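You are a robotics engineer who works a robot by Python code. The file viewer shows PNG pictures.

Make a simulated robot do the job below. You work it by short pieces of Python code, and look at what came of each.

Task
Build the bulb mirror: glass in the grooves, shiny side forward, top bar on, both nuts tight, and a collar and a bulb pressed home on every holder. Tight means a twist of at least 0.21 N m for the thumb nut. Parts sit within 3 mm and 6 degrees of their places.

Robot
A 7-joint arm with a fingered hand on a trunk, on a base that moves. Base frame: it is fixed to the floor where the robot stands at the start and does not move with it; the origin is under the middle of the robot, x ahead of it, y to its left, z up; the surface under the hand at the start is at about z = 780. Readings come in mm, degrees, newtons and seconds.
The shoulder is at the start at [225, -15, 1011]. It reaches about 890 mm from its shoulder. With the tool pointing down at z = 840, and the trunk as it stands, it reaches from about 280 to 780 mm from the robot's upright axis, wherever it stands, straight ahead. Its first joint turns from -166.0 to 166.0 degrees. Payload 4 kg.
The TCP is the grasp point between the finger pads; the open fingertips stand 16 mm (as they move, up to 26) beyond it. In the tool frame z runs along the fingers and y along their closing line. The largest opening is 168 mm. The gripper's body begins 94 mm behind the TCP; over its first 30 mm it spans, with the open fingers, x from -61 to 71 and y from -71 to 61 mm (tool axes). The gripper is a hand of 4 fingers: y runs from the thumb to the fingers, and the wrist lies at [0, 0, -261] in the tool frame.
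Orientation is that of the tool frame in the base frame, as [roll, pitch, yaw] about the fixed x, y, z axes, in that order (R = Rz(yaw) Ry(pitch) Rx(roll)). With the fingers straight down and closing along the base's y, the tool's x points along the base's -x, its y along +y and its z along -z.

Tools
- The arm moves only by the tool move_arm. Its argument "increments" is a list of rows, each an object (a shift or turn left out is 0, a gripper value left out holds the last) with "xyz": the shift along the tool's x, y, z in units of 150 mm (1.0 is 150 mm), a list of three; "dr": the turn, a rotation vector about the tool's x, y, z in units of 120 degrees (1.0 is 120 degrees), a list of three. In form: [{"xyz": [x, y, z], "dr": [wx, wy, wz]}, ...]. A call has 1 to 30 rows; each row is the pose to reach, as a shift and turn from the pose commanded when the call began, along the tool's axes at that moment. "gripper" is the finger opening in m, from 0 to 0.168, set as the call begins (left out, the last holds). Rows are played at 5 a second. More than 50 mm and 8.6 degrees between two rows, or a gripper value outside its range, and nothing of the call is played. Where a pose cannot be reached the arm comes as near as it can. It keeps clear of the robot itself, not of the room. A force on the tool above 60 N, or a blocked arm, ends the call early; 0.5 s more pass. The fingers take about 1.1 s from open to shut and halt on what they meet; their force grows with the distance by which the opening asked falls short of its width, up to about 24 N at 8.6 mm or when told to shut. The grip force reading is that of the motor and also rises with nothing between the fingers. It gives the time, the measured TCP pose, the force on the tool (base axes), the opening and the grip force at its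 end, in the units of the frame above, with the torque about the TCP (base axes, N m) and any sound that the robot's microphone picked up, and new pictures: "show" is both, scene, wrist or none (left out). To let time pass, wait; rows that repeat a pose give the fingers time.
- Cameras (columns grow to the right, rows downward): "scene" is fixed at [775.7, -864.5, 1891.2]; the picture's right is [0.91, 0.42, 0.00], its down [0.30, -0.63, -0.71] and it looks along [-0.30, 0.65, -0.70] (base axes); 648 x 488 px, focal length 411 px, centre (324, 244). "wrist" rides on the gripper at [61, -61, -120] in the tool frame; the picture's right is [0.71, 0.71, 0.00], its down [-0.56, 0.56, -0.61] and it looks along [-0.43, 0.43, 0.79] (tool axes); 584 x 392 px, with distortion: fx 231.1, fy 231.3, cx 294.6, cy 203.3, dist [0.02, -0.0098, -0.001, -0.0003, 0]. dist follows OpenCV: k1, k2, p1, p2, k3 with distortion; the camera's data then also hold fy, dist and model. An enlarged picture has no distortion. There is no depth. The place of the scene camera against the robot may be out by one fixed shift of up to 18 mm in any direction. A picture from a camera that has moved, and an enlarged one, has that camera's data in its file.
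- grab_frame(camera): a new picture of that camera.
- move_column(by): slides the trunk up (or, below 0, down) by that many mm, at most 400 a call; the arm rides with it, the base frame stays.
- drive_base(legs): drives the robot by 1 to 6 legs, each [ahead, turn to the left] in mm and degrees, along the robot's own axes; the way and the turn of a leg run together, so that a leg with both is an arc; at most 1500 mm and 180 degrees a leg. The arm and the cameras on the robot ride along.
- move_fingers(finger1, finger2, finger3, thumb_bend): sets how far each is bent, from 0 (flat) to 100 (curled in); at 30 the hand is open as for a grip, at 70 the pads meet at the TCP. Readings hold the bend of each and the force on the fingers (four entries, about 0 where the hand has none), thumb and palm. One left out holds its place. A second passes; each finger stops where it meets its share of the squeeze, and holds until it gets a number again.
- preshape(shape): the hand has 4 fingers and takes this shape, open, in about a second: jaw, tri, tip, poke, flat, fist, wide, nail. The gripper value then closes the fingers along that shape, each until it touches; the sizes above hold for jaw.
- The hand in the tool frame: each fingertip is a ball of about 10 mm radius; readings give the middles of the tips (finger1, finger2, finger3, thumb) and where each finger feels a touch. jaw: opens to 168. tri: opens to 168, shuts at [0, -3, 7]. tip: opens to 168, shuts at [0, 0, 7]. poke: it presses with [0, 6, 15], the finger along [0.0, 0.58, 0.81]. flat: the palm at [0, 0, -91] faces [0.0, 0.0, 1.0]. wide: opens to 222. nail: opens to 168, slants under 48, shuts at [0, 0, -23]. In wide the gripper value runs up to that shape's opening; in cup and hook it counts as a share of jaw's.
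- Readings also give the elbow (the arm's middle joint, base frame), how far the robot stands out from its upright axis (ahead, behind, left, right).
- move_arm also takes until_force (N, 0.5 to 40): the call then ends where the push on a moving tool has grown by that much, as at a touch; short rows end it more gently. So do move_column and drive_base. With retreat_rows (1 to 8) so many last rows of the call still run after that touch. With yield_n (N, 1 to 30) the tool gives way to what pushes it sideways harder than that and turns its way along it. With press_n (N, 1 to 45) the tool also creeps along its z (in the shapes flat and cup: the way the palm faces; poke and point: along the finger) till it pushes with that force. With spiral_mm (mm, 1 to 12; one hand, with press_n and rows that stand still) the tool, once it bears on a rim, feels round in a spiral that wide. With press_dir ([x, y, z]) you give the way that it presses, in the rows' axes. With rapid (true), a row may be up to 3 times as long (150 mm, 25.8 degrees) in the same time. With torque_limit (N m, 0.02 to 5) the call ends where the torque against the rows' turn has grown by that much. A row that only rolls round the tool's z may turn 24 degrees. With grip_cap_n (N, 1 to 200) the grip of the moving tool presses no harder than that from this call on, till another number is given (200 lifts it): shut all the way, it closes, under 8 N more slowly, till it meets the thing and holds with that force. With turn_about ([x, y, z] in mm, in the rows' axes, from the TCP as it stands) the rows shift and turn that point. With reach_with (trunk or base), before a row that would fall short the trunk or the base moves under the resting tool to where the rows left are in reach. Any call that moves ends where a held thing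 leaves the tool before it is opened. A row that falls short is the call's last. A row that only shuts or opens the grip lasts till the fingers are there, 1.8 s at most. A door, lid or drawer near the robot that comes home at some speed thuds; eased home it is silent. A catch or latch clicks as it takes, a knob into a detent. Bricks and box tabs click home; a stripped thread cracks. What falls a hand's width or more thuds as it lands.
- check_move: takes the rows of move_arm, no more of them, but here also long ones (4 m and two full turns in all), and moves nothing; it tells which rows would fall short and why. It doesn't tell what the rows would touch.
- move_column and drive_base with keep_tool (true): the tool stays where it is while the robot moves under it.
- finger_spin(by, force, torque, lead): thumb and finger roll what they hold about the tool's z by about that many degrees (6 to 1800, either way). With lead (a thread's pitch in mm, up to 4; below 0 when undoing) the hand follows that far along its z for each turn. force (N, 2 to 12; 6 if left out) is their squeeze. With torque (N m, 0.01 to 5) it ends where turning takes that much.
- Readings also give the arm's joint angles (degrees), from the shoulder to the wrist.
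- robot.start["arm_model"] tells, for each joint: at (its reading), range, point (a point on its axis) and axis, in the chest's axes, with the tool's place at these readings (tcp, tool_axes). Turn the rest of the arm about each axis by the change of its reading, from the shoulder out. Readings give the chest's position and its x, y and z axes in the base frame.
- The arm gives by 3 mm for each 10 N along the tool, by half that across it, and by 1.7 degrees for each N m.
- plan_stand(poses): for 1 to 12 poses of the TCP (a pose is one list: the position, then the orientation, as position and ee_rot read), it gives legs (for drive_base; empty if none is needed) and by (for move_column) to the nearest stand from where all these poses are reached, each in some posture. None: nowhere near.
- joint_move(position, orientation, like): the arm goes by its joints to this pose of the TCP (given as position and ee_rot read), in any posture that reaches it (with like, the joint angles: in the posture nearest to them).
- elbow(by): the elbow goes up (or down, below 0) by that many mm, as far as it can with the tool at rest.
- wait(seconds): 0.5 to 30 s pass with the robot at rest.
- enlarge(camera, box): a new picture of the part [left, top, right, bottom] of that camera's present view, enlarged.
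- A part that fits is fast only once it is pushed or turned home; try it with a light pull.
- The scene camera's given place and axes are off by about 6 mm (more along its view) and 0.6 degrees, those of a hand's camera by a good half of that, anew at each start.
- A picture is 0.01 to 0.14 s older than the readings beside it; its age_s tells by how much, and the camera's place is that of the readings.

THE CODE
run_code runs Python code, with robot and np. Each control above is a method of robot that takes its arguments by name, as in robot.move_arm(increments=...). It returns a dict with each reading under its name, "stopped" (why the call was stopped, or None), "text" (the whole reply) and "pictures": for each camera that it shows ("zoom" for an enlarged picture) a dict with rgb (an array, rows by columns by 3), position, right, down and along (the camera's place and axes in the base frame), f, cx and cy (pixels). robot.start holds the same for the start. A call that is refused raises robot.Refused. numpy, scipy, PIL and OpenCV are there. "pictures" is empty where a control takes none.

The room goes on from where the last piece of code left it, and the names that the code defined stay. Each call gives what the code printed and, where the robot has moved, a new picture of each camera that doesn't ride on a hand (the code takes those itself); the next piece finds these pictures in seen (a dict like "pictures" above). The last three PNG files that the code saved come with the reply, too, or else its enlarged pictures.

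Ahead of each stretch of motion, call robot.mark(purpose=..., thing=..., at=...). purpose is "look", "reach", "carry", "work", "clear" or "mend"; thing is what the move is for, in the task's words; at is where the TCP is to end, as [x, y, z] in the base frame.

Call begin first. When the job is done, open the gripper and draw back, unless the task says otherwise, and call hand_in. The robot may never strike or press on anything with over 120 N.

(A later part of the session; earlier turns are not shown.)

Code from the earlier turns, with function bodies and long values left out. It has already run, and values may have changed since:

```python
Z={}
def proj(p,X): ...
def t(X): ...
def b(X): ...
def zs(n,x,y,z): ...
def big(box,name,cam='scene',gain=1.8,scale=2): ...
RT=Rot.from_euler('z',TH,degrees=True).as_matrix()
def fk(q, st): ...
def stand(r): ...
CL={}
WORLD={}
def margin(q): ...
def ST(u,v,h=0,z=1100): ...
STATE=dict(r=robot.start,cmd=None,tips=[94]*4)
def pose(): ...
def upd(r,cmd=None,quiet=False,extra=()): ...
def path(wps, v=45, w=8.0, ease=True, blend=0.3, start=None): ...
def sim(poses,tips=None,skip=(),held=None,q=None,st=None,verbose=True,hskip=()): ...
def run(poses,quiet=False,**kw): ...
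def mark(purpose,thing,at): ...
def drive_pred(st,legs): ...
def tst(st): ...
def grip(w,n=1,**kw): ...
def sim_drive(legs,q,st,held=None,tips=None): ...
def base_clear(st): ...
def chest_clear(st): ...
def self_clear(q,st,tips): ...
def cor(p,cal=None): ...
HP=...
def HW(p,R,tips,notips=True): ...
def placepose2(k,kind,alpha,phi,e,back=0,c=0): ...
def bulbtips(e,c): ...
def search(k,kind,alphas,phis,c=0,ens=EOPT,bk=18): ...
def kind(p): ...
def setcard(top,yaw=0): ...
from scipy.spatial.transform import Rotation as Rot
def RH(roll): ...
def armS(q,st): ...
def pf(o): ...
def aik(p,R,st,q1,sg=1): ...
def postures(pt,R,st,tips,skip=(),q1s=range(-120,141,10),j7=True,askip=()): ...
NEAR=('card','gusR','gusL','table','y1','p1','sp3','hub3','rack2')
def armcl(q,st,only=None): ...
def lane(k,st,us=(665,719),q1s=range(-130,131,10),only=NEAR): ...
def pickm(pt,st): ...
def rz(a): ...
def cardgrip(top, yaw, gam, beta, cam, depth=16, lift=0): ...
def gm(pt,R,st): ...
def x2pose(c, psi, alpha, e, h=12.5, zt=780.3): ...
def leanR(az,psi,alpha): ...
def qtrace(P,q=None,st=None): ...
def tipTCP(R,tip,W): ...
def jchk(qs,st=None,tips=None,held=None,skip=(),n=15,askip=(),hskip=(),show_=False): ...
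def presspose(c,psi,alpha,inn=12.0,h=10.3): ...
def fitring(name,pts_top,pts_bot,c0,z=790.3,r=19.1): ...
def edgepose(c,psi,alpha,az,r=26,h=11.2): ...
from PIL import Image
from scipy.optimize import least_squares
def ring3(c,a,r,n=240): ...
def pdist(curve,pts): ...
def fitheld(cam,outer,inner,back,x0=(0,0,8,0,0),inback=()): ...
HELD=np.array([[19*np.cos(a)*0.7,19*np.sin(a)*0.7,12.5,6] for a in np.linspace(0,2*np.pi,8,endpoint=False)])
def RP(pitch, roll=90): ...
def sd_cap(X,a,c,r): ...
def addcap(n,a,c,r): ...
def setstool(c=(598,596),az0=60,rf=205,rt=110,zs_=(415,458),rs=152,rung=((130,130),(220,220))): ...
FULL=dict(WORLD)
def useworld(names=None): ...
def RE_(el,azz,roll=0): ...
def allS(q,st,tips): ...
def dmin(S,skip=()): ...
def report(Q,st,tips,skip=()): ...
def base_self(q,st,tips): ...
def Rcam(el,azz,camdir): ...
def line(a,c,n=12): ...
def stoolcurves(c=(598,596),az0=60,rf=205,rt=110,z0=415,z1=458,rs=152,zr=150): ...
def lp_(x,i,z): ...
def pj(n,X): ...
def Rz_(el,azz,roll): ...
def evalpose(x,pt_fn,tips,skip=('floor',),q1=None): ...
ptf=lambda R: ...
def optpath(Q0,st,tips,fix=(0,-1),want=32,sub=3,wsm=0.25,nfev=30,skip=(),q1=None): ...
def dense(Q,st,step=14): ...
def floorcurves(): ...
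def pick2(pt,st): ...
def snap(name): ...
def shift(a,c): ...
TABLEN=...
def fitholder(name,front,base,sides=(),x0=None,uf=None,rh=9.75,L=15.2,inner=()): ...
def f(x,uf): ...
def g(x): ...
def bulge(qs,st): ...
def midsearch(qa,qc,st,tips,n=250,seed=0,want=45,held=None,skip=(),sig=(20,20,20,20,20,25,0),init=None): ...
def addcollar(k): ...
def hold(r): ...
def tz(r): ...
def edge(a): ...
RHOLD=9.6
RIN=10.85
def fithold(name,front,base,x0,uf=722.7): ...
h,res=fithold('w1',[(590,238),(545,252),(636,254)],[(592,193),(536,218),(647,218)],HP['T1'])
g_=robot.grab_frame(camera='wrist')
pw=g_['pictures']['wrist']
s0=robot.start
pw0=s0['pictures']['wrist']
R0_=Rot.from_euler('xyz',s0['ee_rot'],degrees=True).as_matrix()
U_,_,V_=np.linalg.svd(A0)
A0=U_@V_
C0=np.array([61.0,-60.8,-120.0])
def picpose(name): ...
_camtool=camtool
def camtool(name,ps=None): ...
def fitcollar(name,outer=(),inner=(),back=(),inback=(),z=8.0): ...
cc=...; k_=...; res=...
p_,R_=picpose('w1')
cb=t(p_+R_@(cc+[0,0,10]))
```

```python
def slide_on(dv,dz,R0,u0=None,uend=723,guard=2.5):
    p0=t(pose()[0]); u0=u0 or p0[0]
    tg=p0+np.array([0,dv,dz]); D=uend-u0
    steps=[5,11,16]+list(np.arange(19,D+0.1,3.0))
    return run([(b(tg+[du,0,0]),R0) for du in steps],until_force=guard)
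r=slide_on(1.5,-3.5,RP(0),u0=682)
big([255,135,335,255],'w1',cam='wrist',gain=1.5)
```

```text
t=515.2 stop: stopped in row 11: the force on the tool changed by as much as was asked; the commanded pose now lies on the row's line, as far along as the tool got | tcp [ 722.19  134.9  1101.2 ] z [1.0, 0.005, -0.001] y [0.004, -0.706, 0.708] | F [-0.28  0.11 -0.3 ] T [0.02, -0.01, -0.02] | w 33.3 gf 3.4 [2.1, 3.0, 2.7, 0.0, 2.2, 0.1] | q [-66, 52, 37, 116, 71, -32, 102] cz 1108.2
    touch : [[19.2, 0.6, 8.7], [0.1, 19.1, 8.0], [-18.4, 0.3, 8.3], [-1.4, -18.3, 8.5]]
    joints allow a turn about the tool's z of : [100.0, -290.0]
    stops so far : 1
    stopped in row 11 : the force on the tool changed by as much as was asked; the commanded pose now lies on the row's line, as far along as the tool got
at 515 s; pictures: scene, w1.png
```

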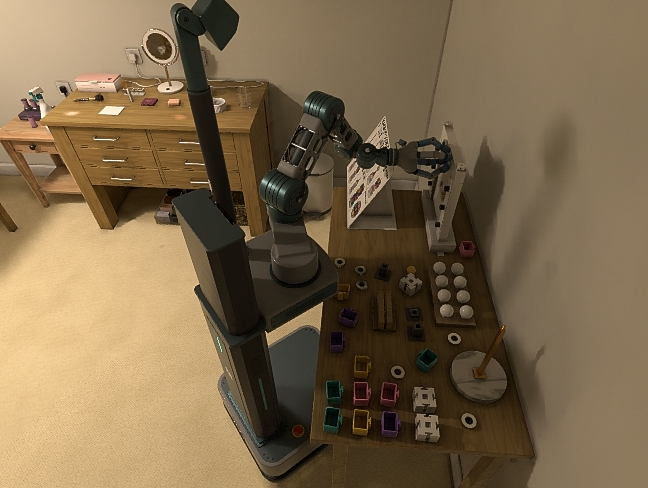

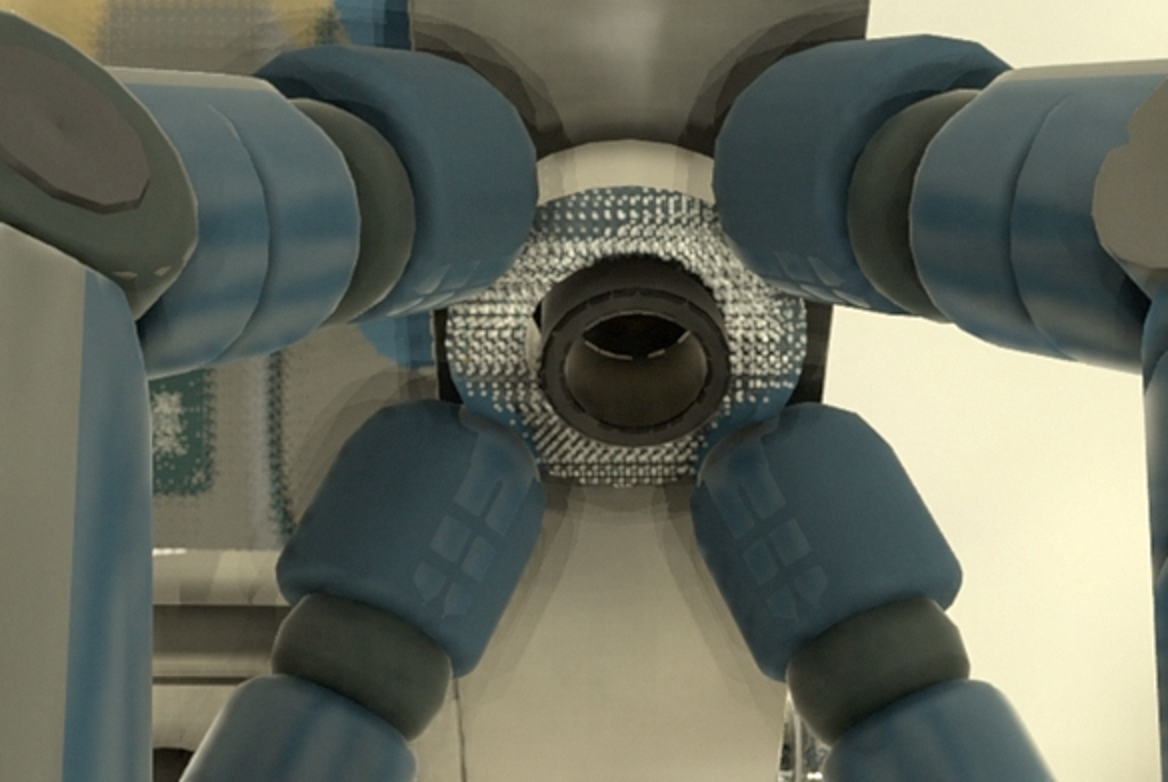

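```python
def seat_release(R0f,w=0.048,back=40,up=8,pitch=4,press=6):
    mark('work','collar',t(pose()[0]))
    r=upd(robot.move_arm(increments=[dict(xyz=[0,0,0])]*2,press_n=press))
    p0=t(pose()[0]); mark('clear','collar',p0+[-back,0,up])
    P=[(b(p0+[du,0,dz]),R0f(pt)) for du,dz,pt in [(-1,0,0),(-2.5,0,0),(-10,0,0),(-0.6*back,0.35*up,0.35*pitch),(-back,up,pitch)]]
    r=run(P,gripper=w); STATE['tips']=[33]*4; return r
r=seat_release(RP)
addcollar('T1'); WORLD.pop('c7');FULL.pop('c7');TABLEN.remove('c7')
big([420,125,470,180],'s1',gain=1.5)
def lane2(k,st,us=(660,690,719),yaw=0,q1s=range(-98,40,8)):
    out=[]
    for q1 in q1s:
        R=RT@rz(yaw)@RT.T@RH(90)
        qs=[aik(b(np.array([u,*HP[k]])),R,st,q1,1) for u in us]
        if any(q is None for q in qs): continue
        m=min(min(margin(q)[:6].min(),abs(90-abs(q[5]))) for q in qs); c=min(armcl(q,st,NEAR) for q in qs); s_=min(self_clear(q,st,[27]*4) for q in qs)
        out.append((round(min(m,c[0]*0.8+3,s_/2)),q1,round(m),c[:2],s_))
    return max(out) if out else None
for S in [(209,-285,40,1100),(94,-381,40,1100),(60,-325,-10,1100),(50,-220,0,1100),(50,-220,20,1100),(20,-200,0,1100),(50,-220,20,1030),(0,-250,20,1060)]:
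    st=ST(*S);print(S,'base',round(base_clear(st)),{k:round(pick2((*CL[k][:2],798),st)) for k in ('c4','c5')},round(pick2((784.6,-104.6,829),st)),round(pick2((784.6,-283.8,829),st)))
    for k in ['T2','T1','R3','R2','R1']: print('   ',k,lane2(k,st))
```

```text
t=515.8 stop: None | tcp [ 722.55  134.98 1101.4 ] z [1.0, 0.006, -0.002] y [0.006, -0.706, 0.708] | F [-5.62 -0.9   0.3 ] T [0.04, -0.01, -0.03] | w 32.2 gf 3.1 [2.3, 4.8, 3.5, 0.0, 2.8, 0.0] | q [-66, 52, 37, 116, 71, -32, 102] cz 1108.1
    mean force : [-2.6, -2.04, 0.2]
    touch : [[18.8, -0.2, 7.8], [-0.8, 21.2, 10.2], [-17.9, -0.6, 7.4], [0.8, -17.8, 8.5]]
    joints allow a turn about the tool's z of : [100.0, -290.0]
    stops so far : 1
t=518.6 stop: None | tcp [ 683.29  135.18 1111.7 ] z [0.998, -0.001, -0.07] y [0.049, -0.709, 0.704] | F [0.22 0.02 0.  ] T [0.02, 0.0, 0.0] | w 48.7 gf 0.1 [0.0, 0.1, 0.1, 0.1, 0.0, 0.0] | q [-70, 52, 30, 121, 69, -25, 100] cz 1108.1
    joints allow a turn about the tool's z of : [90.0, -290.0]
    stops so far : 1
(209, -285, 40, 1100) base 108 {'c4': 33, 'c5': 54} 65 59
    T2 (16, -98, 16, (np.float64(29.11019375954929), 'card'), 216)
    T1 (16, -98, 16, (np.float64(30.122921889486392), 'card'), 205)
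    R3 (8, -98, 8, (np.float64(32.82909055629824), 'card'), 143)
    R2 (1, -98, 1, (np.float64(20.806280349309517), 'card'), 114)
    R1 None
(94, -381, 40, 1100) base 108 {'c4': 43, 'c5': 66} 39 59
    T2 (15, -50, 15, (np.float64(29.125840379428936), 'card'), 215)
    T1 (27, -82, 28, (np.float64(30.130450541951433), 'card'), 214)
    R3 (29, -90, 30, (np.float64(32.798296864492954), 'card'), 211)
    R2 (17, -74, 18, (np.float64(18.085405656357757), 'card'), 214)
    R1 (9, -66, 11, (np.float64(7.63509637623298), 'card'), 204)
(60, -325, -10, 1100) base 128 {'c4': 50, 'c5': 64} 26 50
    T2 (18, -98, 18, (np.float64(29.20255870649588), 'card'), 213)
    T1 (17, -98, 17, (np.float64(30.21566783761409), 'card'), 186)
    R3 (11, -98, 11, (np.float64(32.88015963059472), 'card'), 204)
    R2 (5, -98, 5, (np.float64(20.000945640914352), 'card'), 194)
    R1 (3, -98, 3, (np.float64(6.588828950579135), 'card'), 191)
(50, -220, 0, 1100) base 181 {'c4': 61, 'c5': 59} 41 44
    T2 (24, -98, 24, (np.float64(29.17325875216062), 'card'), 202)
    T1 (27, -98, 27, (np.float64(30.190203980121694), 'card'), 180)
    R3 (22, -98, 22, (np.float64(32.87955741576677), 'card'), 167)
    R2 (8, -98, 8, (np.float64(18.86972817010367), 'card'), 139)
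    R1 (0, 38, 0, (np.float64(8.20101059660692), 'card'), 52)
(50, -220, 20, 1100) base 225 {'c4': 65, 'c5': 55} 41 41
    T2 (26, -82, 27, (np.float64(29.13983986059641), 'card'), 230)
    T1 (27, -74, 27, (np.float64(30.159628898972613), 'card'), 227)
    R3 (29, -82, 31, (np.float64(32.85580120350605), 'card'), 197)
    R2 (17, -90, 25, (np.float64(17.705346542509545), 'card'), 169)
    R1 (8, -90, 19, (np.float64(5.7479361537465365), 'card'), 157)
(20, -200, 0, 1100) base 216 {'c4': 64, 'c5': 42} 18 21
    T2 (26, -90, 26, (np.float64(29.17384041712559), 'card'), 219)
    T1 (27, -90, 31, (np.float64(30.19245993090516), 'card'), 199)
    R3 (29, -98, 33, (np.float64(32.86878150820394), 'card'), 178)
    R2 (17, -98, 22, (np.float64(17.78993953359911), 'card'), 151)
    R1 (6, -98, 16, (np.float64(3.2319872049315777), 'card'), 143)
(50, -220, 20, 1030) base 225 {'c4': 61, 'c5': 55} 39 39
    T2 (26, -74, 28, (np.float64(29.137799083646968), 'card'), 233)
    T1 (27, -66, 29, (np.float64(30.155028923260872), 'card'), 209)
    R3 (29, -82, 29, (np.float64(32.852636877634), 'card'), 208)
    R2 (17, -74, 18, (np.float64(17.962687051681606), 'card'), 191)
    R1 (7, -90, 24, (np.float64(5.339610006953194), 'card'), 168)
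(0, -250, 20, 1060) base 218 {'c4': 62, 'c5': 33} -99 -99
    T2 (26, -66, 29, (np.float64(29.14277216235459), 'card'), 234)
    T1 (27, -58, 30, (np.float64(30.160264167729096), 'card'), 234)
    R3 (29, -58, 29, (np.float64(32.853103492230844), 'card'), 224)
    R2 (17, -66, 22, (np.float64(17.939212253203095), 'card'), 212)
    R1 (8, -74, 22, (np.float64(5.661421111130494), 'card'), 212)
at 519 s; pictures: scene, s1.png
```

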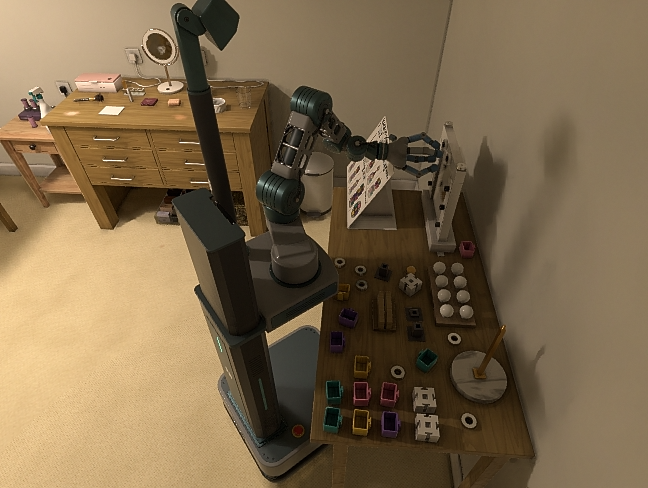

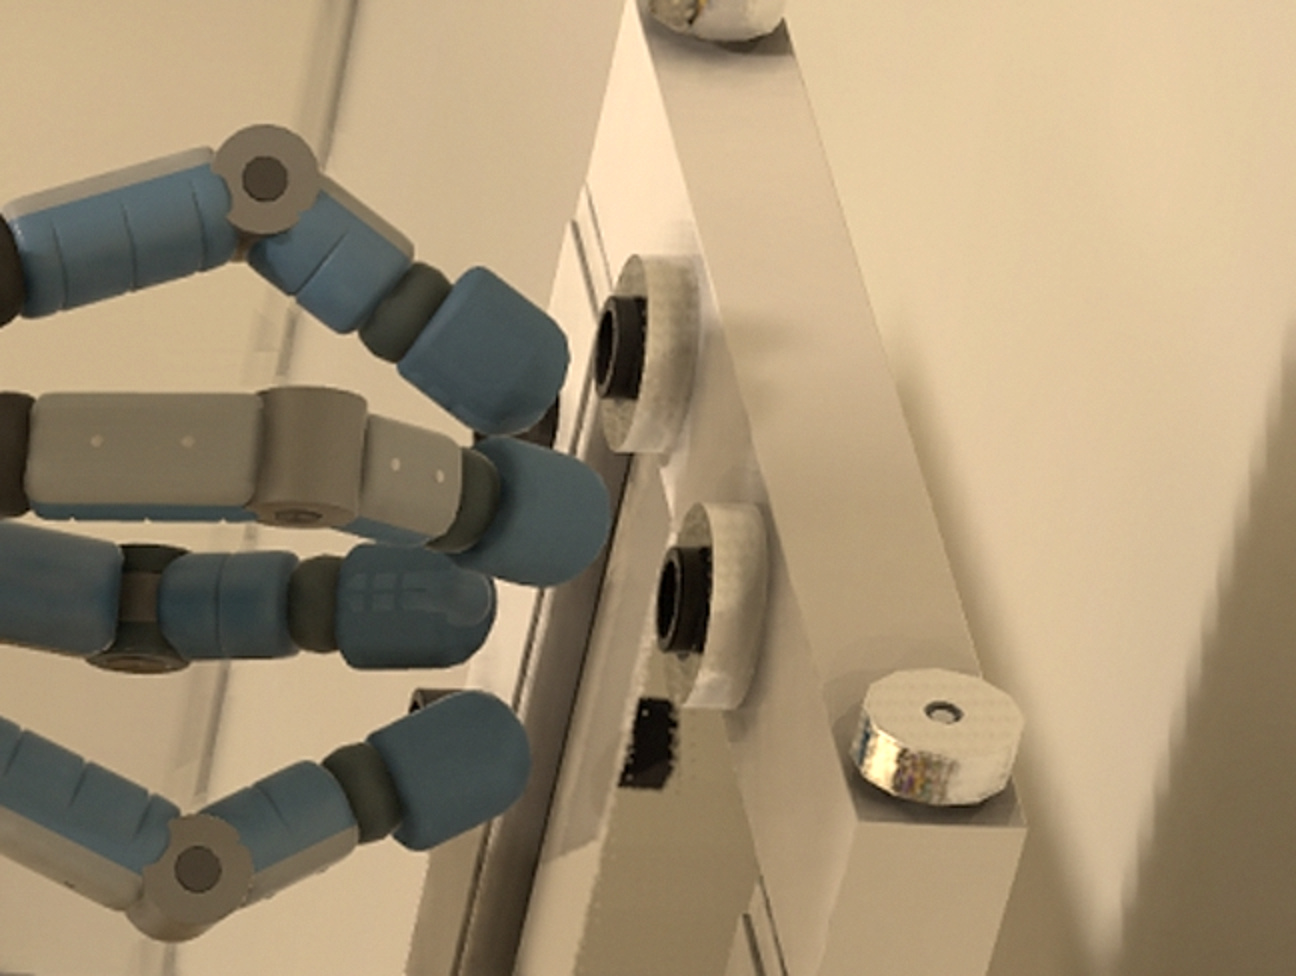

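```python
HP['R1']=(54.1,878.3);print(HP)
def RQ(pitch,yaw=0,roll=-90): return RT@rz(yaw)@RT.T@RP(pitch,roll)
def carry_wps(src,k,upre=682,zl=None,yaw=0):
    hv,hz=HP[k]; su,sv=src[:2]; zl=zl or 900
    w=[((su-3,sv+2,zl-25),RQ(90))]
    if sv<-520: w+=[((660,-560,930),RQ(88)),((630,-350,960),RQ(78))]
    if k[0]=='T':
        w+=[((650,max(sv+60,-60),1040),RQ(55)),((upre-22,50,1125),RQ(22)),((upre-12,hv-18,1116),RQ(7))]
    else:
        w+=[((655,max(sv+60,-50),max(hz+25,945)),RQ(45,yaw)),((upre-12,hv-12,hz+12),RQ(9,yaw))]
    return w+[((upre,hv,hz),RQ(0,yaw))]
def cyc(st,q,seq,verbose=False):
    p,R=fk(q,st)[:2];out=[]
    for src,k,upre,uend,z in seq:
        w=carry_wps(src,k,upre)
        go=path(w[-2::-1][:0]+GO(t(p),src)+[((src[0],src[1],z),RQ(90))],v=45,start=(p,R));Q,e1=qtrace(go,q,st);q=Q[-1];p,R=go[-1];m1=min(margin(x)[:6].min() for x in Q);j4=q[3]
        ca=path(w+[((uend,*HP[k]),RQ(0)),((upre-5,*HP[k]),RQ(0))],v=45,start=(p,R));Q,e2=qtrace(ca,q,st);q=Q[-1];p,R=ca[-1]
        m2=min(margin(x)[:6].min() for x in Q[3:]);j6=max(abs(Q[:,5]));cl=min(armcl(x,st,NEAR+('pole',)) for x in Q[::2])
        out.append((k,'e%.3f'%max(e1,e2),'J4pick',round(j4),'m',round(m2),'J6',round(j6),cl[:2],np.round(q).astype(int).tolist()))
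    return out
def GO(p,src):
    w=[]
    if p[2]>1080: w+=[((655,40,1125),RQ(25))]
    w+=[((645,max(src[1]+60,-60),max(950,min(p[2],1040))),RQ(55))]
    if src[1]<-520: w+=[((630,-350,960),RQ(78)),((660,-560,930),RQ(88))]
    return w+[((src[0],src[1],875),RQ(90))]
seq=[((742.9,-609),'R3',682,719,798),((566.5,-483.5),'R2',682,719,798),((742.7,-362),'R1',682,719,798),((784.6,-104.6),'T2',655,690,829),((784.6,-283.8),'R1',655,690,829)]
stN=stand(STATE['r'])
for legs,z in [([[-150,0]],1105),([[-150,0]],1040),([[-130,-15]],1060),([[-120,10]],1060),([[0,-45],[-130,35]],1060)]:
    st=drive_pred(stN,legs)[-1];st[3]=z;print(legs,np.round(tst(st)),round(base_clear(st)),chest_clear(st)[:2])
    q=aik(b(np.array([640,40,1100.])),RQ(25),st,-70,1)
    for o in cyc(st,q,seq):print('   ',o)
```

```text
{'R1': (54.1, 878.3), 'R2': (54.1, 958.0), 'R3': (54.1, 1038.2), 'L1': (304.3, 878.3), 'L2': (304.3, 958.0), 'L3': (304.3, 1038.2), 'T1': (134.7, 1104.6), 'T2': (224.3, 1104.6)}
[[-150, 0]] [  94. -381.   40. 1105.] 109 (99.3, 'p2')
    ('R3', 'e0.000', 'J4pick', 44, 'm', 25, 'J6', 70, (np.float64(34.24142486065138), 'card'), [-74, 70, 57, 87, 59, -35, -92])
    ('R2', 'e0.000', 'J4pick', 61, 'm', 6, 'J6', 62, (np.float64(28.495021595512384), 'card'), [-91, 89, 79, 57, 53, -32, -100])
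    ('R1', 'e0.000', 'J4pick', 44, 'm', 23, 'J6', 69, (np.float64(9.640766738715058), 'card'), [-85, 82, 94, 46, 55, -34, -96])
    ('T2', 'e0.000', 'J4pick', 30, 'm', 22, 'J6', 77, (np.float64(48.18457711764981), 'card'), [-70, 50, 74, 33, 62, -8, -120])
    ('R1', 'e0.000', 'J4pick', 33, 'm', 18, 'J6', 75, (np.float64(21.640846164438315), 'card'), [-96, 90, 97, 39, 55, -31, -99])
[[-150, 0]] [  94. -381.   40. 1040.] 109 (58.9, 'table')
    ('R3', 'e0.000', 'J4pick', 41, 'm', 31, 'J6', 80, (np.float64(34.24142485099037), 'card'), [-76, 72, 47, 88, 53, -31, -100])
    ('R2', 'e0.000', 'J4pick', 61, 'm', 8, 'J6', 70, (np.float64(28.494851661862057), 'card'), [-94, 92, 69, 63, 50, -29, -104])
    ('R1', 'e0.000', 'J4pick', 43, 'm', 25, 'J6', 77, (np.float64(9.261801495117425), 'card'), [-92, 89, 83, 54, 53, -32, -100])
    ('T2', 'e0.000', 'J4pick', 28, 'm', 23, 'J6', 85, (np.float64(48.184371868122014), 'card'), [-69, 48, 67, 32, 61, -4, -127])
    ('R1', 'e0.000', 'J4pick', 31, 'm', 16, 'J6', 84, (np.float64(21.480906708729833), 'card'), [-105, 100, 88, 42, 52, -27, -104])
[[-130, -15]] [  99. -354.   25. 1060.] 97 (68.7, 'table')
    ('R3', 'e0.000', 'J4pick', 57, 'm', 19, 'J6', 70, (np.float64(34.23954699236252), 'card'), [-76, 53, 43, 106, 65, -35, -84])
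    ('R2', 'e0.000', 'J4pick', 126, 'm', 6, 'J6', 44, (np.float64(28.493751294892647), 'card'), [-67, 41, 58, 106, 78, -37, -65])
    ('R1', 'e0.000', 'J4pick', 89, 'm', 2, 'J6', 54, (np.float64(16.144854099988187), 'card'), [-68, 42, 76, 94, 82, -38, -59])
    ('T2', 'e0.000', 'J4pick', 60, 'm', 11, 'J6', 67, (np.float64(48.19316805212557), 'card'), [-59, 13, 50, 73, 73, -11, -104])
    ('R1', 'e0.000', 'J4pick', 75, 'm', 0, 'J6', 61, (np.float64(27.054408145413603), 'card'), [-73, 45, 76, 96, 84, -37, -55])
[[-120, 10]] [ 124. -369.   50. 1060.] 101 (54.0, 'table')
    ('R3', 'e0.001', 'J4pick', 2, 'm', 11, 'J6', 90, (np.float64(34.24271122195806), 'card'), [-90, 98, 57, 72, 50, -28, -106])
    ('R2', 'e0.020', 'J4pick', 43, 'm', 0, 'J6', 75, (np.float64(28.494687306018108), 'card'), [-89, 96, 69, 67, 53, -32, -99])
    ('R1', 'e0.000', 'J4pick', 46, 'm', 18, 'J6', 74, (np.float64(9.74463186371203), 'card'), [-86, 93, 84, 57, 56, -35, -95])
    ('T2', 'e0.000', 'J4pick', 36, 'm', 23, 'J6', 79, (np.float64(48.18817330582901), 'card'), [-69, 59, 65, 40, 61, -8, -121])
    ('R1', 'e0.000', 'J4pick', 36, 'm', 13, 'J6', 79, (np.float64(21.699535291394838), 'card'), [-97, 101, 87, 51, 57, -31, -97])
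[[0, -45], [-130, 35]] [  84. -312.   30. 1060.] 154 (78.7, 'table')
    ('R3', 'e0.000', 'J4pick', 44, 'm', 22, 'J6', 75, (np.float64(34.23836428958329), 'card'), [-66, 55, 39, 114, 62, -42, -83])
    ('R2', 'e0.000', 'J4pick', 122, 'm', 5, 'J6', 46, (np.float64(28.493666923147885), 'card'), [-59, 44, 57, 112, 79, -44, -60])
    ('R1', 'e0.000', 'J4pick', 84, 'm', 1, 'J6', 57, (np.float64(14.508959635342123), 'card'), [-61, 47, 75, 99, 83, -46, -54])
    ('T2', 'e0.000', 'J4pick', 60, 'm', 12, 'J6', 67, (np.float64(48.19065630066716), 'card'), [-49, 12, 42, 89, 72, -15, -96])
    ('R1', 'e0.000', 'J4pick', 71, 'm', 0, 'J6', 63, (np.float64(27.534495708267258), 'card'), [-70, 55, 75, 99, 84, -45, -53])
at 519 s; pictures: none, as the robot has not moved
```

```python
q=np.array(STATE['r']['joint angles']); sim_drive([[-150,0]],q,stN,tips=[33]*4)
mark('reach','collar',(743,-609,798))
r=upd(robot.drive_base(legs=[[-150,0]])); stN=stand(r); print(tst(stN))
P=path([((600,-120,1060),RP(45,30)),((620,-380,980),RP(80,-45)),((675,-575,915),RQ(90)),((741,-609,835),RQ(90))],v=45,w=8)
s=sim(P,skip=('c6',)); Q,e=qtrace(P); print(np.round(Q[::4]).astype(int))
```

```text
drive end [  93.59 -380.61   39.85 1108.1 ] base 109 arm (77.6, 'card', 23) hand (10.1, 'card', 33) held (1000000000.0,)
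t=520.2 stop: None | tcp [ 568.57   41.5  1110.6 ] z [0.998, 0.004, -0.07] y [0.052, -0.71, 0.702] | F [-1.41 -0.84  0.5 ] T [0.02, 0.03, -0.03] | w 48.6 gf 0.1 [0.1, 0.1, 0.1, 0.1, 0.0, 0.0] | q [-70, 52, 30, 121, 69, -25, 100] cz 1109.4
    stops so far : 1
[  94.26 -381.17   40.08 1109.4 ]
sim rows 30 err 0.0186 margin 0 arm (63.7, 'pole', 18, 29) hand (28.6, 'marble', 27, 29) held  q [22, 50, 90, 2, 20, 88, 172]
[[-70  52  30 121  69 -25 100]
 [-67  57  17 124  53 -13 105]
 [-57  68   1 127  27   3 110]
 [-44  77  -2 125   9  19 122]
 [-31  81   3 118   2  33 138]
 [-15  81  15 106  -5  48 155]
 [ -9  85  40  74  -2  62 172]
 [ 10  65  86   4  17  90 172]]
at 520 s; pictures: scene
```

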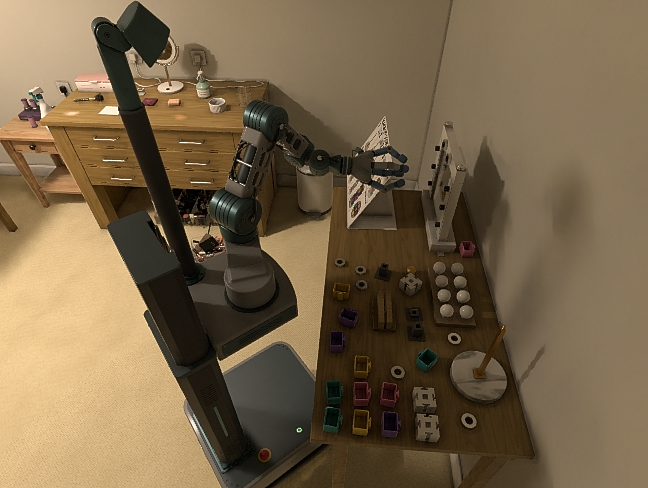

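```python
P=path([((600,-120,1060),RP(45,115)),((625,-380,985),RP(82,190)),((680,-575,915),RP(90,252)),((741,-609,835),RQ(90))],v=45,w=8.3)
s=sim(P,skip=('c6',)); Q,e=qtrace(P); print(np.round(Q[::4]).astype(int))
if s['err']<0.002 and s['hand'][0]>15:
    r=run(P); big([220,90,380,250],'w1',cam='wrist',gain=1.6)
```

```text
sim rows 28 err 0.0002 margin 8 arm (84.0, 'pole', 20, 27) hand (28.6, 'marble', 27, 27) held  q [47, 22, 57, 65, 0, 57, -164]
[[ -70   52   30  121   69  -25  100]
 [ -51   54   -2  138   32  -12   58]
 [ -26   59  -15  138    1   17   15]
 [  -3   61  -11  133  -17   34  -27]
 [  10   53    3  119  -10   48  -65]
 [  23   45   17  107   -5   52 -105]
 [  37   35   34   90   -1   56 -144]
 [  47   22   57   65    0   57 -164]]
t=526.2 stop: None | tcp [ 739.09 -608.84  837.8 ] z [0.0, -0.0, -1.0] y [-0.706, 0.708, -0.0] | F [-0.05 -1.49 -0.5 ] T [-0.01, 0.02, 0.0] | w 48.6 gf 0.0 [0.0, 0.0, 0.0, 0.0, 0.0, 0.0] | q [47, 23, 56, 66, 0, 57, -165] cz 1109.3
    joints allow a turn about the tool's z of : [340.0, -10.0]
    stops so far : 1
at 526 s; pictures: scene, w1.png
```

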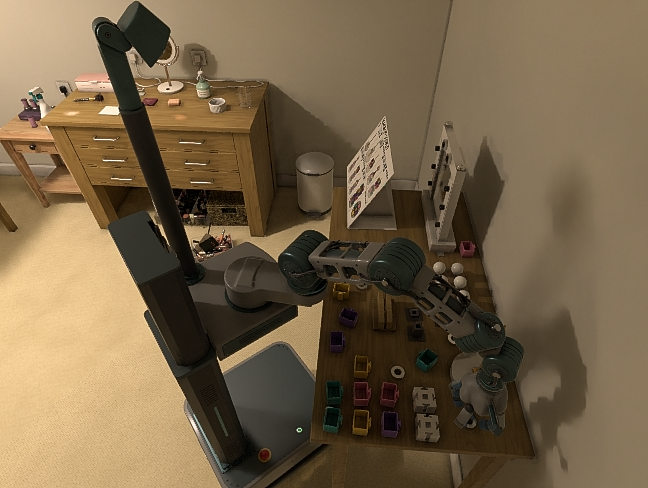

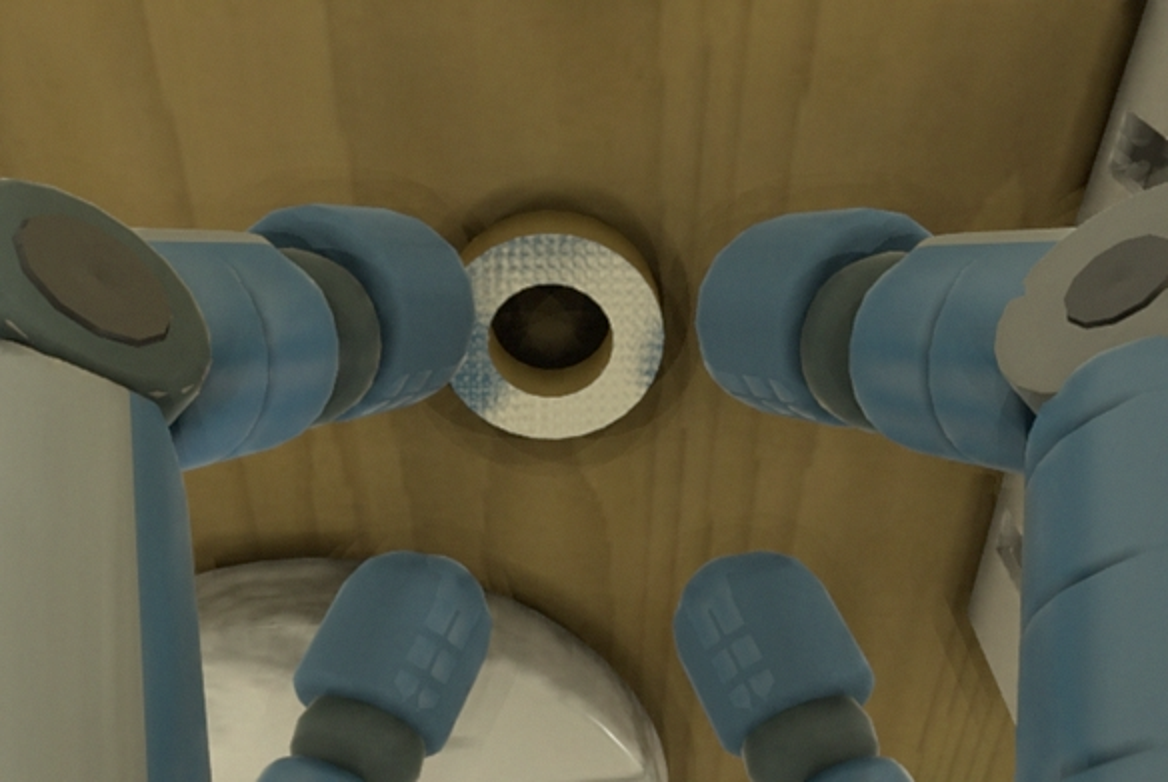

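```python
def ringpos(name,outer,inner=()):
    X=[(zs(name,*p,790.3)[:2],19.0) for p in outer]+[(zs(name,*p,790.3)[:2],10.75) for p in inner]
    s=least_squares(lambda c:[np.linalg.norm(x-c)-r_ for x,r_ in X],np.mean([x for x,_ in X],0));return s.x,np.round(s.fun,1)
def pick_collar(c,Rv,name='w1'):
    pp=t(picpose(name)[0]);p0=t(pose()[0]);tx=c-pp[:2]+p0[:2]
    mark('reach','collar',np.r_[tx,798])
    zs_=[z for z in (828,818,810,804,800.5,797.5,794.5) if z<p0[2]-4]
    P=[(b(np.r_[p0[:2]+(tx-p0[:2])*min(1,(i+1)/2),z]),Rv) for i,z in enumerate(zs_)]
    r=run(P,until_force=1.5)
    if t(pose()[0])[2]>800.5: print('stopped high');return r,False
    r=grip(0.0,n=5,grip_cap_n=3,press_n=4); STATE['tips']=[26]*4
    return r,hold(r)>1.2 and r['width']>30
c,res=ringpos('w1',[(664,337),(552,234),(555,439)],[(489,338),(612,338),(551,284),(551,397)]);print(c,res)
r,ok=pick_collar(c,RQ(90))
if ok:
    mark('carry','collar',(719,*HP['R3']))
    r=run(path([(t(pose()[0])+[0,0,16],RQ(90))],v=8)); a0=snap('h0'); print('tz',tz(r),edge(a0))
    WORLD.pop('c6');FULL.pop('c6');TABLEN.remove('c6')
    P=path([((725,-605,880),RQ(90)),((660,-550,935),RQ(88)),((630,-350,975),RQ(76)),((650,-70,1055),RQ(40)),((670,40,1047),RQ(8)),((682,54.1,1038.2),RQ(0))],v=45,w=8)
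    s=sim(P,held=HELD); Q,e=qtrace(P); print(np.round(Q[::4]).astype(int))
    Image.fromarray(np.clip(a0*1.6,0,255).astype(np.uint8)).save('a.png')
```

```text
[ 743.61 -609.09] [-0.  -0.1 -0.1 -0.5 -0.4 -0.2 -0.4]
t=528.9 stop: stopped in row 7: the force on the tool changed by as much as was asked; the commanded pose now lies on the row's line, as far along as the tool got | tcp [ 744.78 -610.76  799.4 ] z [-0.0, 0.0, -1.0] y [-0.711, 0.703, 0.0] | F [ 0.84 -0.33  0.9 ] T [-0.02, 0.01, 0.0] | w 48.5 gf 0.0 [0.0, 0.0, 0.1, 0.0, 0.0, 0.0] | q [48, 21, 63, 63, 0, 54, -164] cz 1108.6
    joints allow a turn about the tool's z of : [340.0, -10.0]
    stops so far : 1
    stopped in row 7 : the force on the tool changed by as much as was asked; the commanded pose now lies on the row's line, as far along as the tool got
t=531.2 stop: None | tcp [ 745.61 -610.55  801.1 ] z [-0.0, 0.0, -1.0] y [-0.711, 0.703, 0.0] | F [-0.97  0.81  2.5 ] T [-0.01, 0.01, 0.01] | w 29.8 gf 2.7 [1.9, 4.1, 3.4, 0.0, 4.4, 0.0] | q [48, 21, 63, 63, 0, 55, -164] cz 1108.6
    mean force : [-0.07, 0.1, 4.16]
    touch : [[17.8, -0.9, 10.1], [1.7, 18.6, 10.1], [-18.6, 1.5, 10.0], [0.2, -17.6, 10.4]]
    joints allow a turn about the tool's z of : [340.0, -10.0]
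    stops so far : 1
    fingertips [[24.7, 0.2, 6.8], [0.3, 26.1, 6.5], [-25.5, 0.4, 6.4], [0.4, -23.0, 6.2]]
at 531 s; pictures: scene
```

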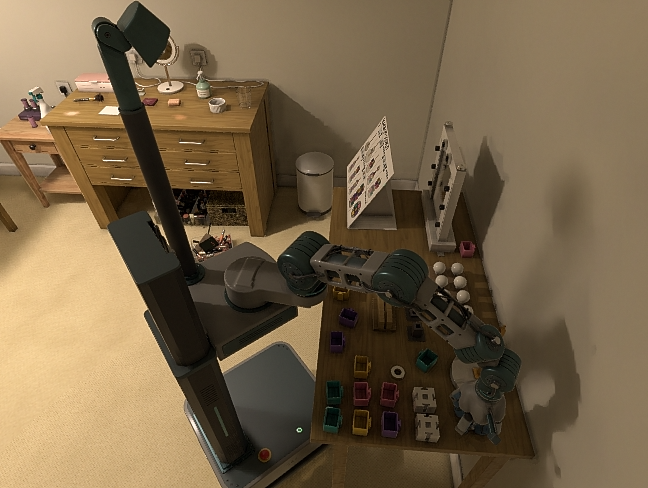

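```python
mark('mend','collar',(744,-610,797))
r=upd(robot.move_arm(increments=[dict(xyz=[0,0,0]),dict(xyz=[0,0,0.008]),dict(xyz=[0,0,0.018]),dict(xyz=[0,0,0.025])],gripper=0.047),extra=('fingertips',))
r=upd(robot.move_arm(increments=[dict(xyz=[0,0,0])],press_n=5))
big([230,110,370,270],'w1',cam='wrist',gain=1.6)
```

```text
t=533.0 stop: None | tcp [ 745.82 -610.31  797.3 ] z [0.0, -0.002, -1.0] y [-0.711, 0.703, -0.002] | F [ 0.23 -1.06  4.2 ] T [-0.05, 0.13, 0.03] | w 48.5 gf 0.0 [2.7, 1.5, 0.0, 0.1, 0.2, 0.0] | q [48, 21, 63, 63, 0, 54, -165] cz 1108.7
    touch : [[35.3, 0.2, 17.7], [-0.8, 35.1, 16.6], None, None]
    joints allow a turn about the tool's z of : [340.0, -10.0]
    stops so far : 1
    fingertips [[32.8, -0.5, 6.7], [0.6, 32.9, 6.2], [-33.0, 0.1, 6.6], [0.1, -33.2, 5.3]]
t=533.6 stop: None | tcp [ 745.55 -609.88  797.4 ] z [-0.002, -0.0, -1.0] y [-0.711, 0.703, 0.002] | F [-1.58  0.62  6.7 ] T [0.16, 0.16, -0.01] | w 47.7 gf 0.1 [0.1, 6.5, 0.0, 0.0, 0.2, 0.1] | q [48, 21, 63, 62, 0, 55, -164] cz 1108.8
    touch : [None, [-1.3, 34.1, 18.6], None, None]
    joints allow a turn about the tool's z of : [340.0, -10.0]
    stops so far : 1
at 534 s; pictures: scene, w1.png
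```

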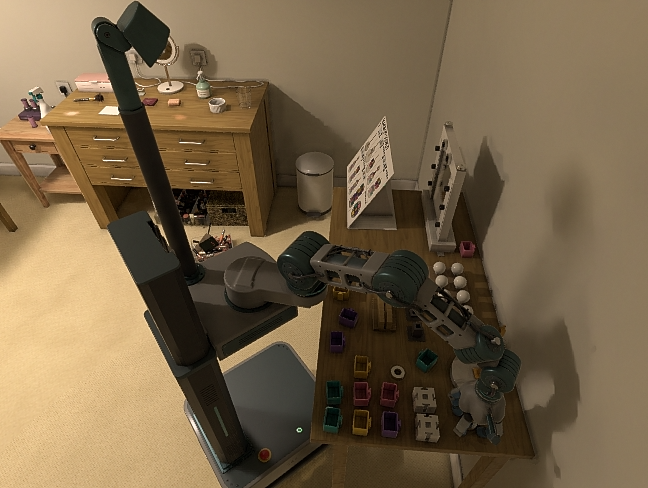

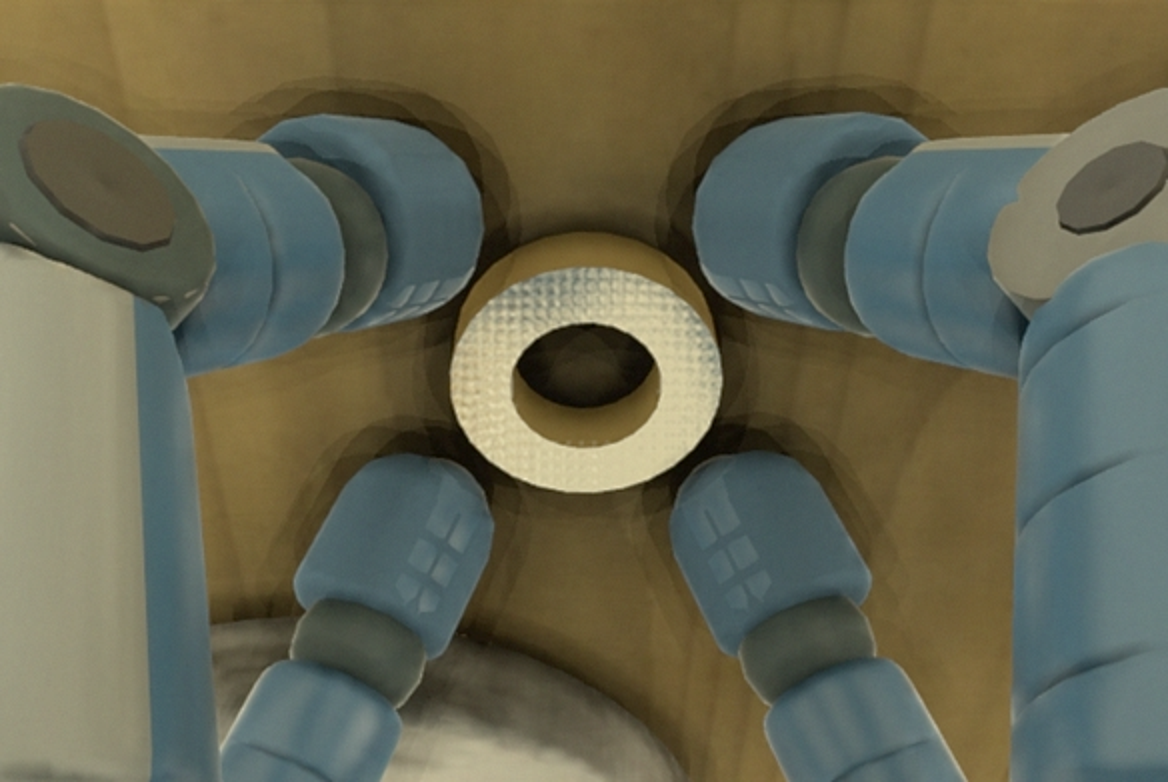

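```python
r=grip(0.0,n=5,grip_cap_n=3,press_n=4.5); STATE['tips']=[26]*4
if hold(r)>1.2 and r['width']>32:
    mark('carry','collar',(719,*HP['R3']))
    r=run(path([(t(pose()[0])+[0,0,16],RQ(90))],v=8)); a0=snap('h0'); print('tz',tz(r),edge(a0))
    WORLD.pop('c6');FULL.pop('c6');TABLEN.remove('c6')
    P=path([((725,-605,880),RQ(90)),((660,-550,935),RQ(88)),((630,-350,975),RQ(76)),((650,-70,1055),RQ(40)),((670,40,1047),RQ(8)),((682,54.1,1038.2),RQ(0))],v=45,w=8)
    s=sim(P,held=HELD); Q,e=qtrace(P); print(np.round(Q[::4]).astype(int))
    Image.fromarray(np.clip(a0*1.6,0,255).astype(np.uint8)).save('a.png')
```

```text
t=535.0 stop: None | tcp [ 746.13 -610.33  797.4 ] z [0.002, 0.0, -1.0] y [-0.711, 0.703, -0.002] | F [1.3  0.03 4.3 ] T [0.0, 0.0, 0.02] | w 34.5 gf 2.9 [3.3, 4.1, 1.9, 0.1, 4.3, 0.0] | q [48, 21, 63, 63, 0, 54, -164] cz 1108.7
    mean force : [-0.09, 0.04, 4.66]
    touch : [[19.0, 0.1, 9.2], [-0.1, 21.3, 11.8], [-18.7, -0.1, 7.6], [0.5, -21.6, 11.3]]
    joints allow a turn about the tool's z of : [340.0, -10.0]
    stops so far : 1
    fingertips [[24.9, 0.1, 6.2], [0.2, 25.6, 5.8], [-26.8, -0.3, 6.3], [0.5, -26.5, 7.2]]
t=536.1 stop: None | tcp [ 745.47 -610.92  811.9 ] z [0.0, -0.0, -1.0] y [-0.706, 0.708, -0.0] | F [ 0.03  0.63 -0.5 ] T [-0.02, -0.02, 0.01] | w 34.3 gf 3.3 [2.1, 2.7, 1.8, 0.1, 3.1, 0.0] | q [48, 21, 61, 63, 0, 56, -164] cz 1108.4
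    touch : [[17.7, -0.2, 8.6], [0.0, 18.0, 8.7], [-18.7, -0.1, 7.4], [-0.3, -18.1, 8.4]]
    joints allow a turn about the tool's z of : [340.0, -10.0]
    stops so far : 1
tz 8.27 [102.9, 202.7, 238.2]
sim rows 22 err 0.0001 margin 6 arm (47.7, 'card', 23, 21) hand (21.2, 'card', 19, 21) held (22.0, 'hR3', 5, 21) q [-46, 33, 52, 107, 75, -34, -71]
[[  48   21   61   63    0   56 -164]
 [  40   32   32   92   -1   55 -166]
 [  22   41    6  122   -6   43 -154]
 [   0   40  -10  135    0   26 -135]
 [ -26   33   -1  132   26    2 -113]
 [ -44   32   40  116   65  -30  -78]]
at 536 s; pictures: scene, a.png
```

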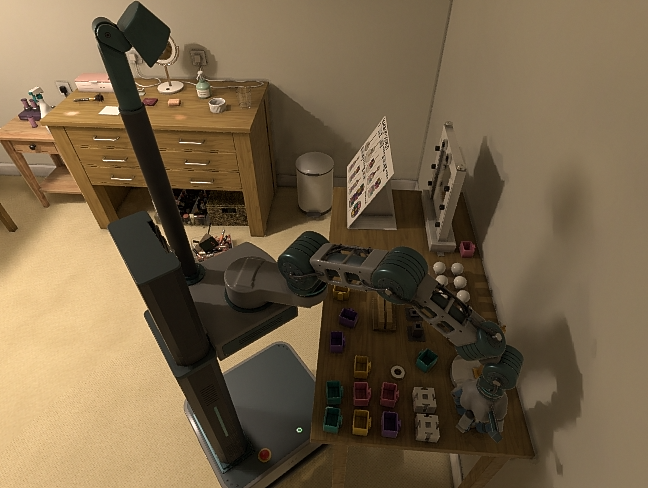

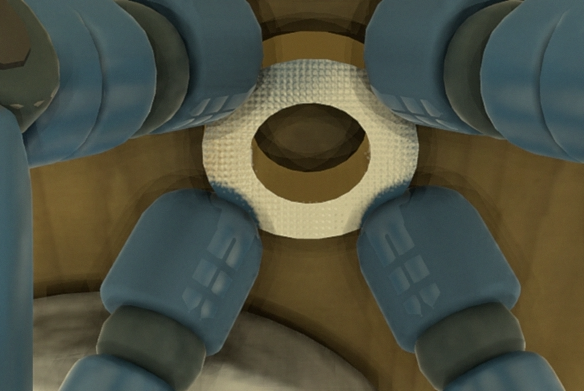

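```python
def bestpath(cands,extra=(),skip=(),hskip=(),held=None,tips=None,v=45,w=8):
    out=[]
    for W_ in cands:
        P=path(W_,v=v,w=w);Pe=P+[(b(np.array(x[0],float)),x[1]) for x in extra]
        s=sim(P,held=held,skip=skip,hskip=hskip,tips=tips,verbose=False);Q,e=qtrace(Pe)
        m=min(min(margin(x).min(),abs(90-abs(x[5]))+8) for x in Q[2:]);mend=min(margin(x)[:6].min() for x in Q[len(P)-1:])
        out.append((round(min(m+4,mend,s['hand'][0]*0.8,s['arm'][0]+8,s['held'][0])-0.15*len(P)-100*(e>0.002),1),P,round(m),round(mend),s['hand'],s['arm'],np.round(Q[-1]).astype(int).tolist()))
    out.sort(key=lambda o:-o[0])
    for o in out[:3]: print(o[0],len(o[1]),o[2:])
    return out[0][1],out[0][0]
hv,hz=HP['R3']
cands=[[((725,-605,880),RQ(90)),((660,-550,935),RQ(88)),(w1,RQ(p1)),(w2,RQ(p2)),((668,42,hz+6),RQ(5)),((682,hv,hz),RQ(0))] for w1,p1 in [((630,-350,975),76),((620,-330,990),60)] for w2,p2 in [((650,-70,1055),40),((600,-60,1050),40),((620,-90,1050),20),((590,0,1060),45)]]
P,sc=bestpath(cands,extra=[((700,hv,hz),RQ(0)),((719,hv,hz),RQ(0))],held=HELD)
if sc>3:
    r=run(P); a1=snap('h1'); print('tz',tz(r),edge(a1))
    big([255,115,335,235],'w1',cam='wrist',gain=1.5)
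```

```text
6.0 22 (6, 9, (21.2, 'card', 19, 21), (47.7, 'card', 23, 21), [-40, 30, 53, 102, 70, -36, -76])
5.9 22 (6, 9, (21.2, 'card', 19, 21), (47.7, 'card', 23, 21), [-40, 30, 53, 102, 70, -36, -76])
4.6 24 (6, 8, (21.2, 'card', 19, 23), (47.7, 'card', 23, 23), [-38, 28, 53, 103, 71, -35, -75])
t=541.0 stop: None | tcp [ 682.79   56.16 1035.9 ] z [1.0, 0.001, -0.006] y [-0.005, 0.706, -0.708] | F [-0.56  0.76  0.  ] T [0.02, 0.01, 0.01] | w 34.1 gf 3.2 [1.8, 2.0, 1.6, 0.0, 2.7, 0.0] | q [-44, 31, 52, 108, 75, -34, -70] cz 1108.5
    touch : [[17.9, -0.1, 8.3], [0.1, 18.4, 7.7], [-18.8, 0.1, 8.3], [0.6, -18.0, 8.9]]
    joints allow a turn about the tool's z of : [280.0, -110.0]
    stops so far : 1
tz 8.3 [100.1, 197.1, 236.0]
at 541 s; pictures: scene, w1.png
```

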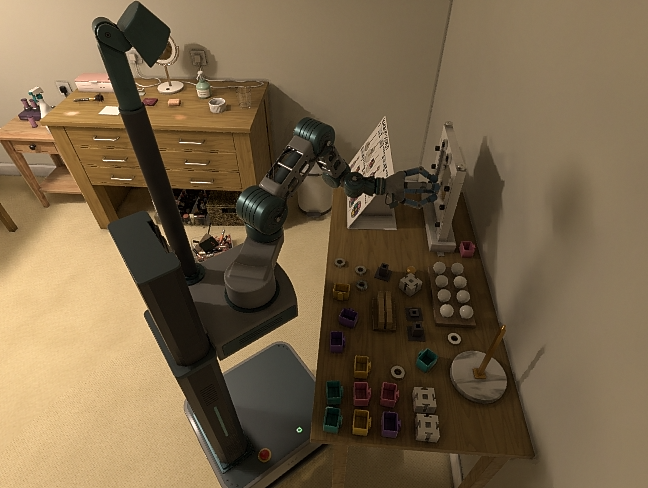

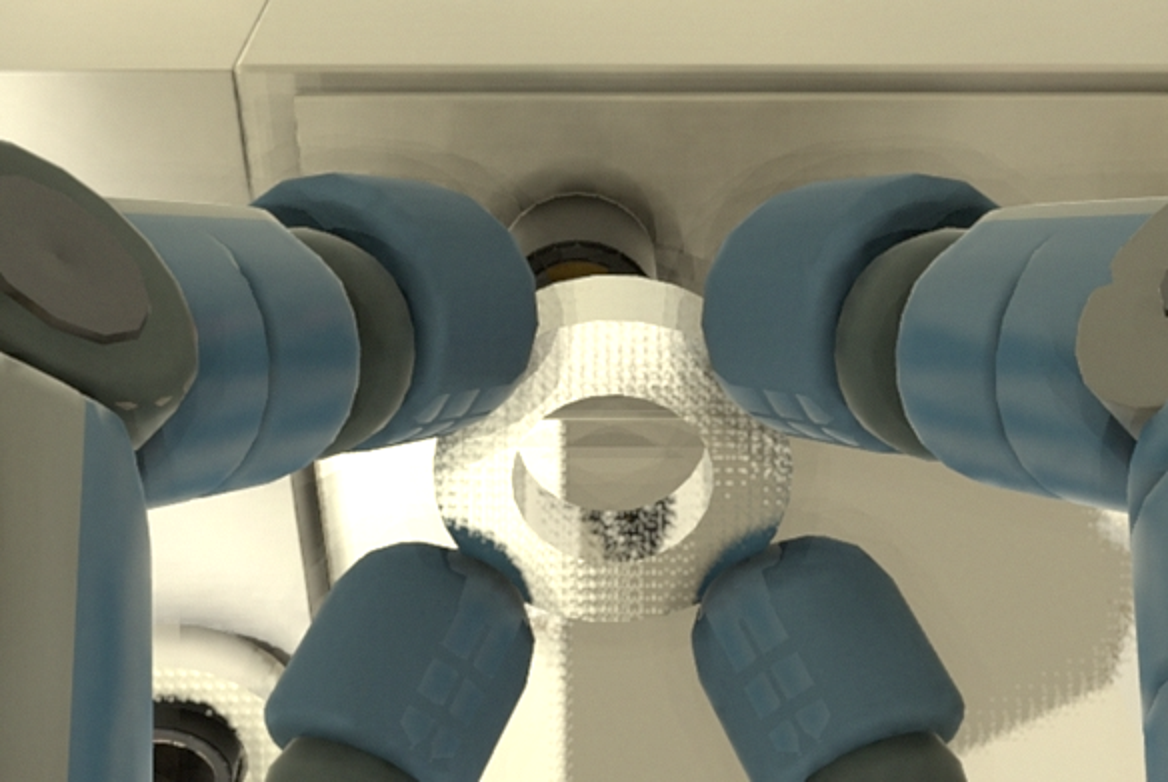

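```python
def aim(k,ring,hf,hb,z=8.3,name='w1'):
    cc,k_,res=fitcollar(name,*ring,z=z); h,res2=fithold(name,hf,hb,HP[k])
    p_,R_=picpose(name);cb=t(p_+R_@(cc+[0,0,10]));need=h-cb[1:]
    print('collar',cc,round(k_,3),np.abs(res).max(),'holder',h,np.abs(res2).max(),'tcp',t(p_),'need',need);return need,t(p_)[0],h
need,u0,h=aim('R3',([(434,480),(793,478),(612,621),(613,320)],[(513,485),(713,482),(613,395),(613,562)],[(613,275)],[(612,512)]),[(580,240),(537,253),(625,256)],[(581,195),(526,218),(636,220)])
print(STATE['r']['fingertips'])
if np.abs(need).max()<6:
    r=slide_on(need[0],need[1],RQ(0),u0=u0)
    big([255,135,335,255],'w2',cam='wrist',gain=1.3)
```

```text
collar [0.14 0.06 8.3 ] 0.984 1.9 holder [  52.43 1039.95] 2.6 tcp [ 682.18   54.42 1036.67] need [-1.97  3.55]
[[24.3, -0.2, 6.1], [0.2, 25.6, 5.8], [-26.8, -0.3, 6.3], [0.6, -25.3, 5.6]]
t=543.8 stop: stopped in row 11: the force on the tool changed by as much as was asked; the commanded pose now lies on the row's line, as far along as the tool got | tcp [ 718.53   54.12 1040.6 ] z [1.0, 0.003, 0.002] y [-0.0, 0.706, -0.708] | F [-1.02 -0.14 -1.4 ] T [0.06, 0.01, 0.0] | w 35.4 gf 4.0 [3.0, 2.8, 1.9, 0.0, 2.9, 0.1] | q [-38, 28, 53, 103, 72, -35, -75] cz 1108.4
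    touch : [[18.0, 0.3, 9.0], [0.2, 18.5, 8.3], [-19.1, 0.7, 8.4], [-0.6, -19.0, 8.1]]
    joints allow a turn about the tool's z of : [280.0, -100.0]
    stops so far : 1
    stopped in row 11 : the force on the tool changed by as much as was asked; the commanded pose now lies on the row's line, as far along as the tool got
at 544 s; pictures: scene, w2.png
```

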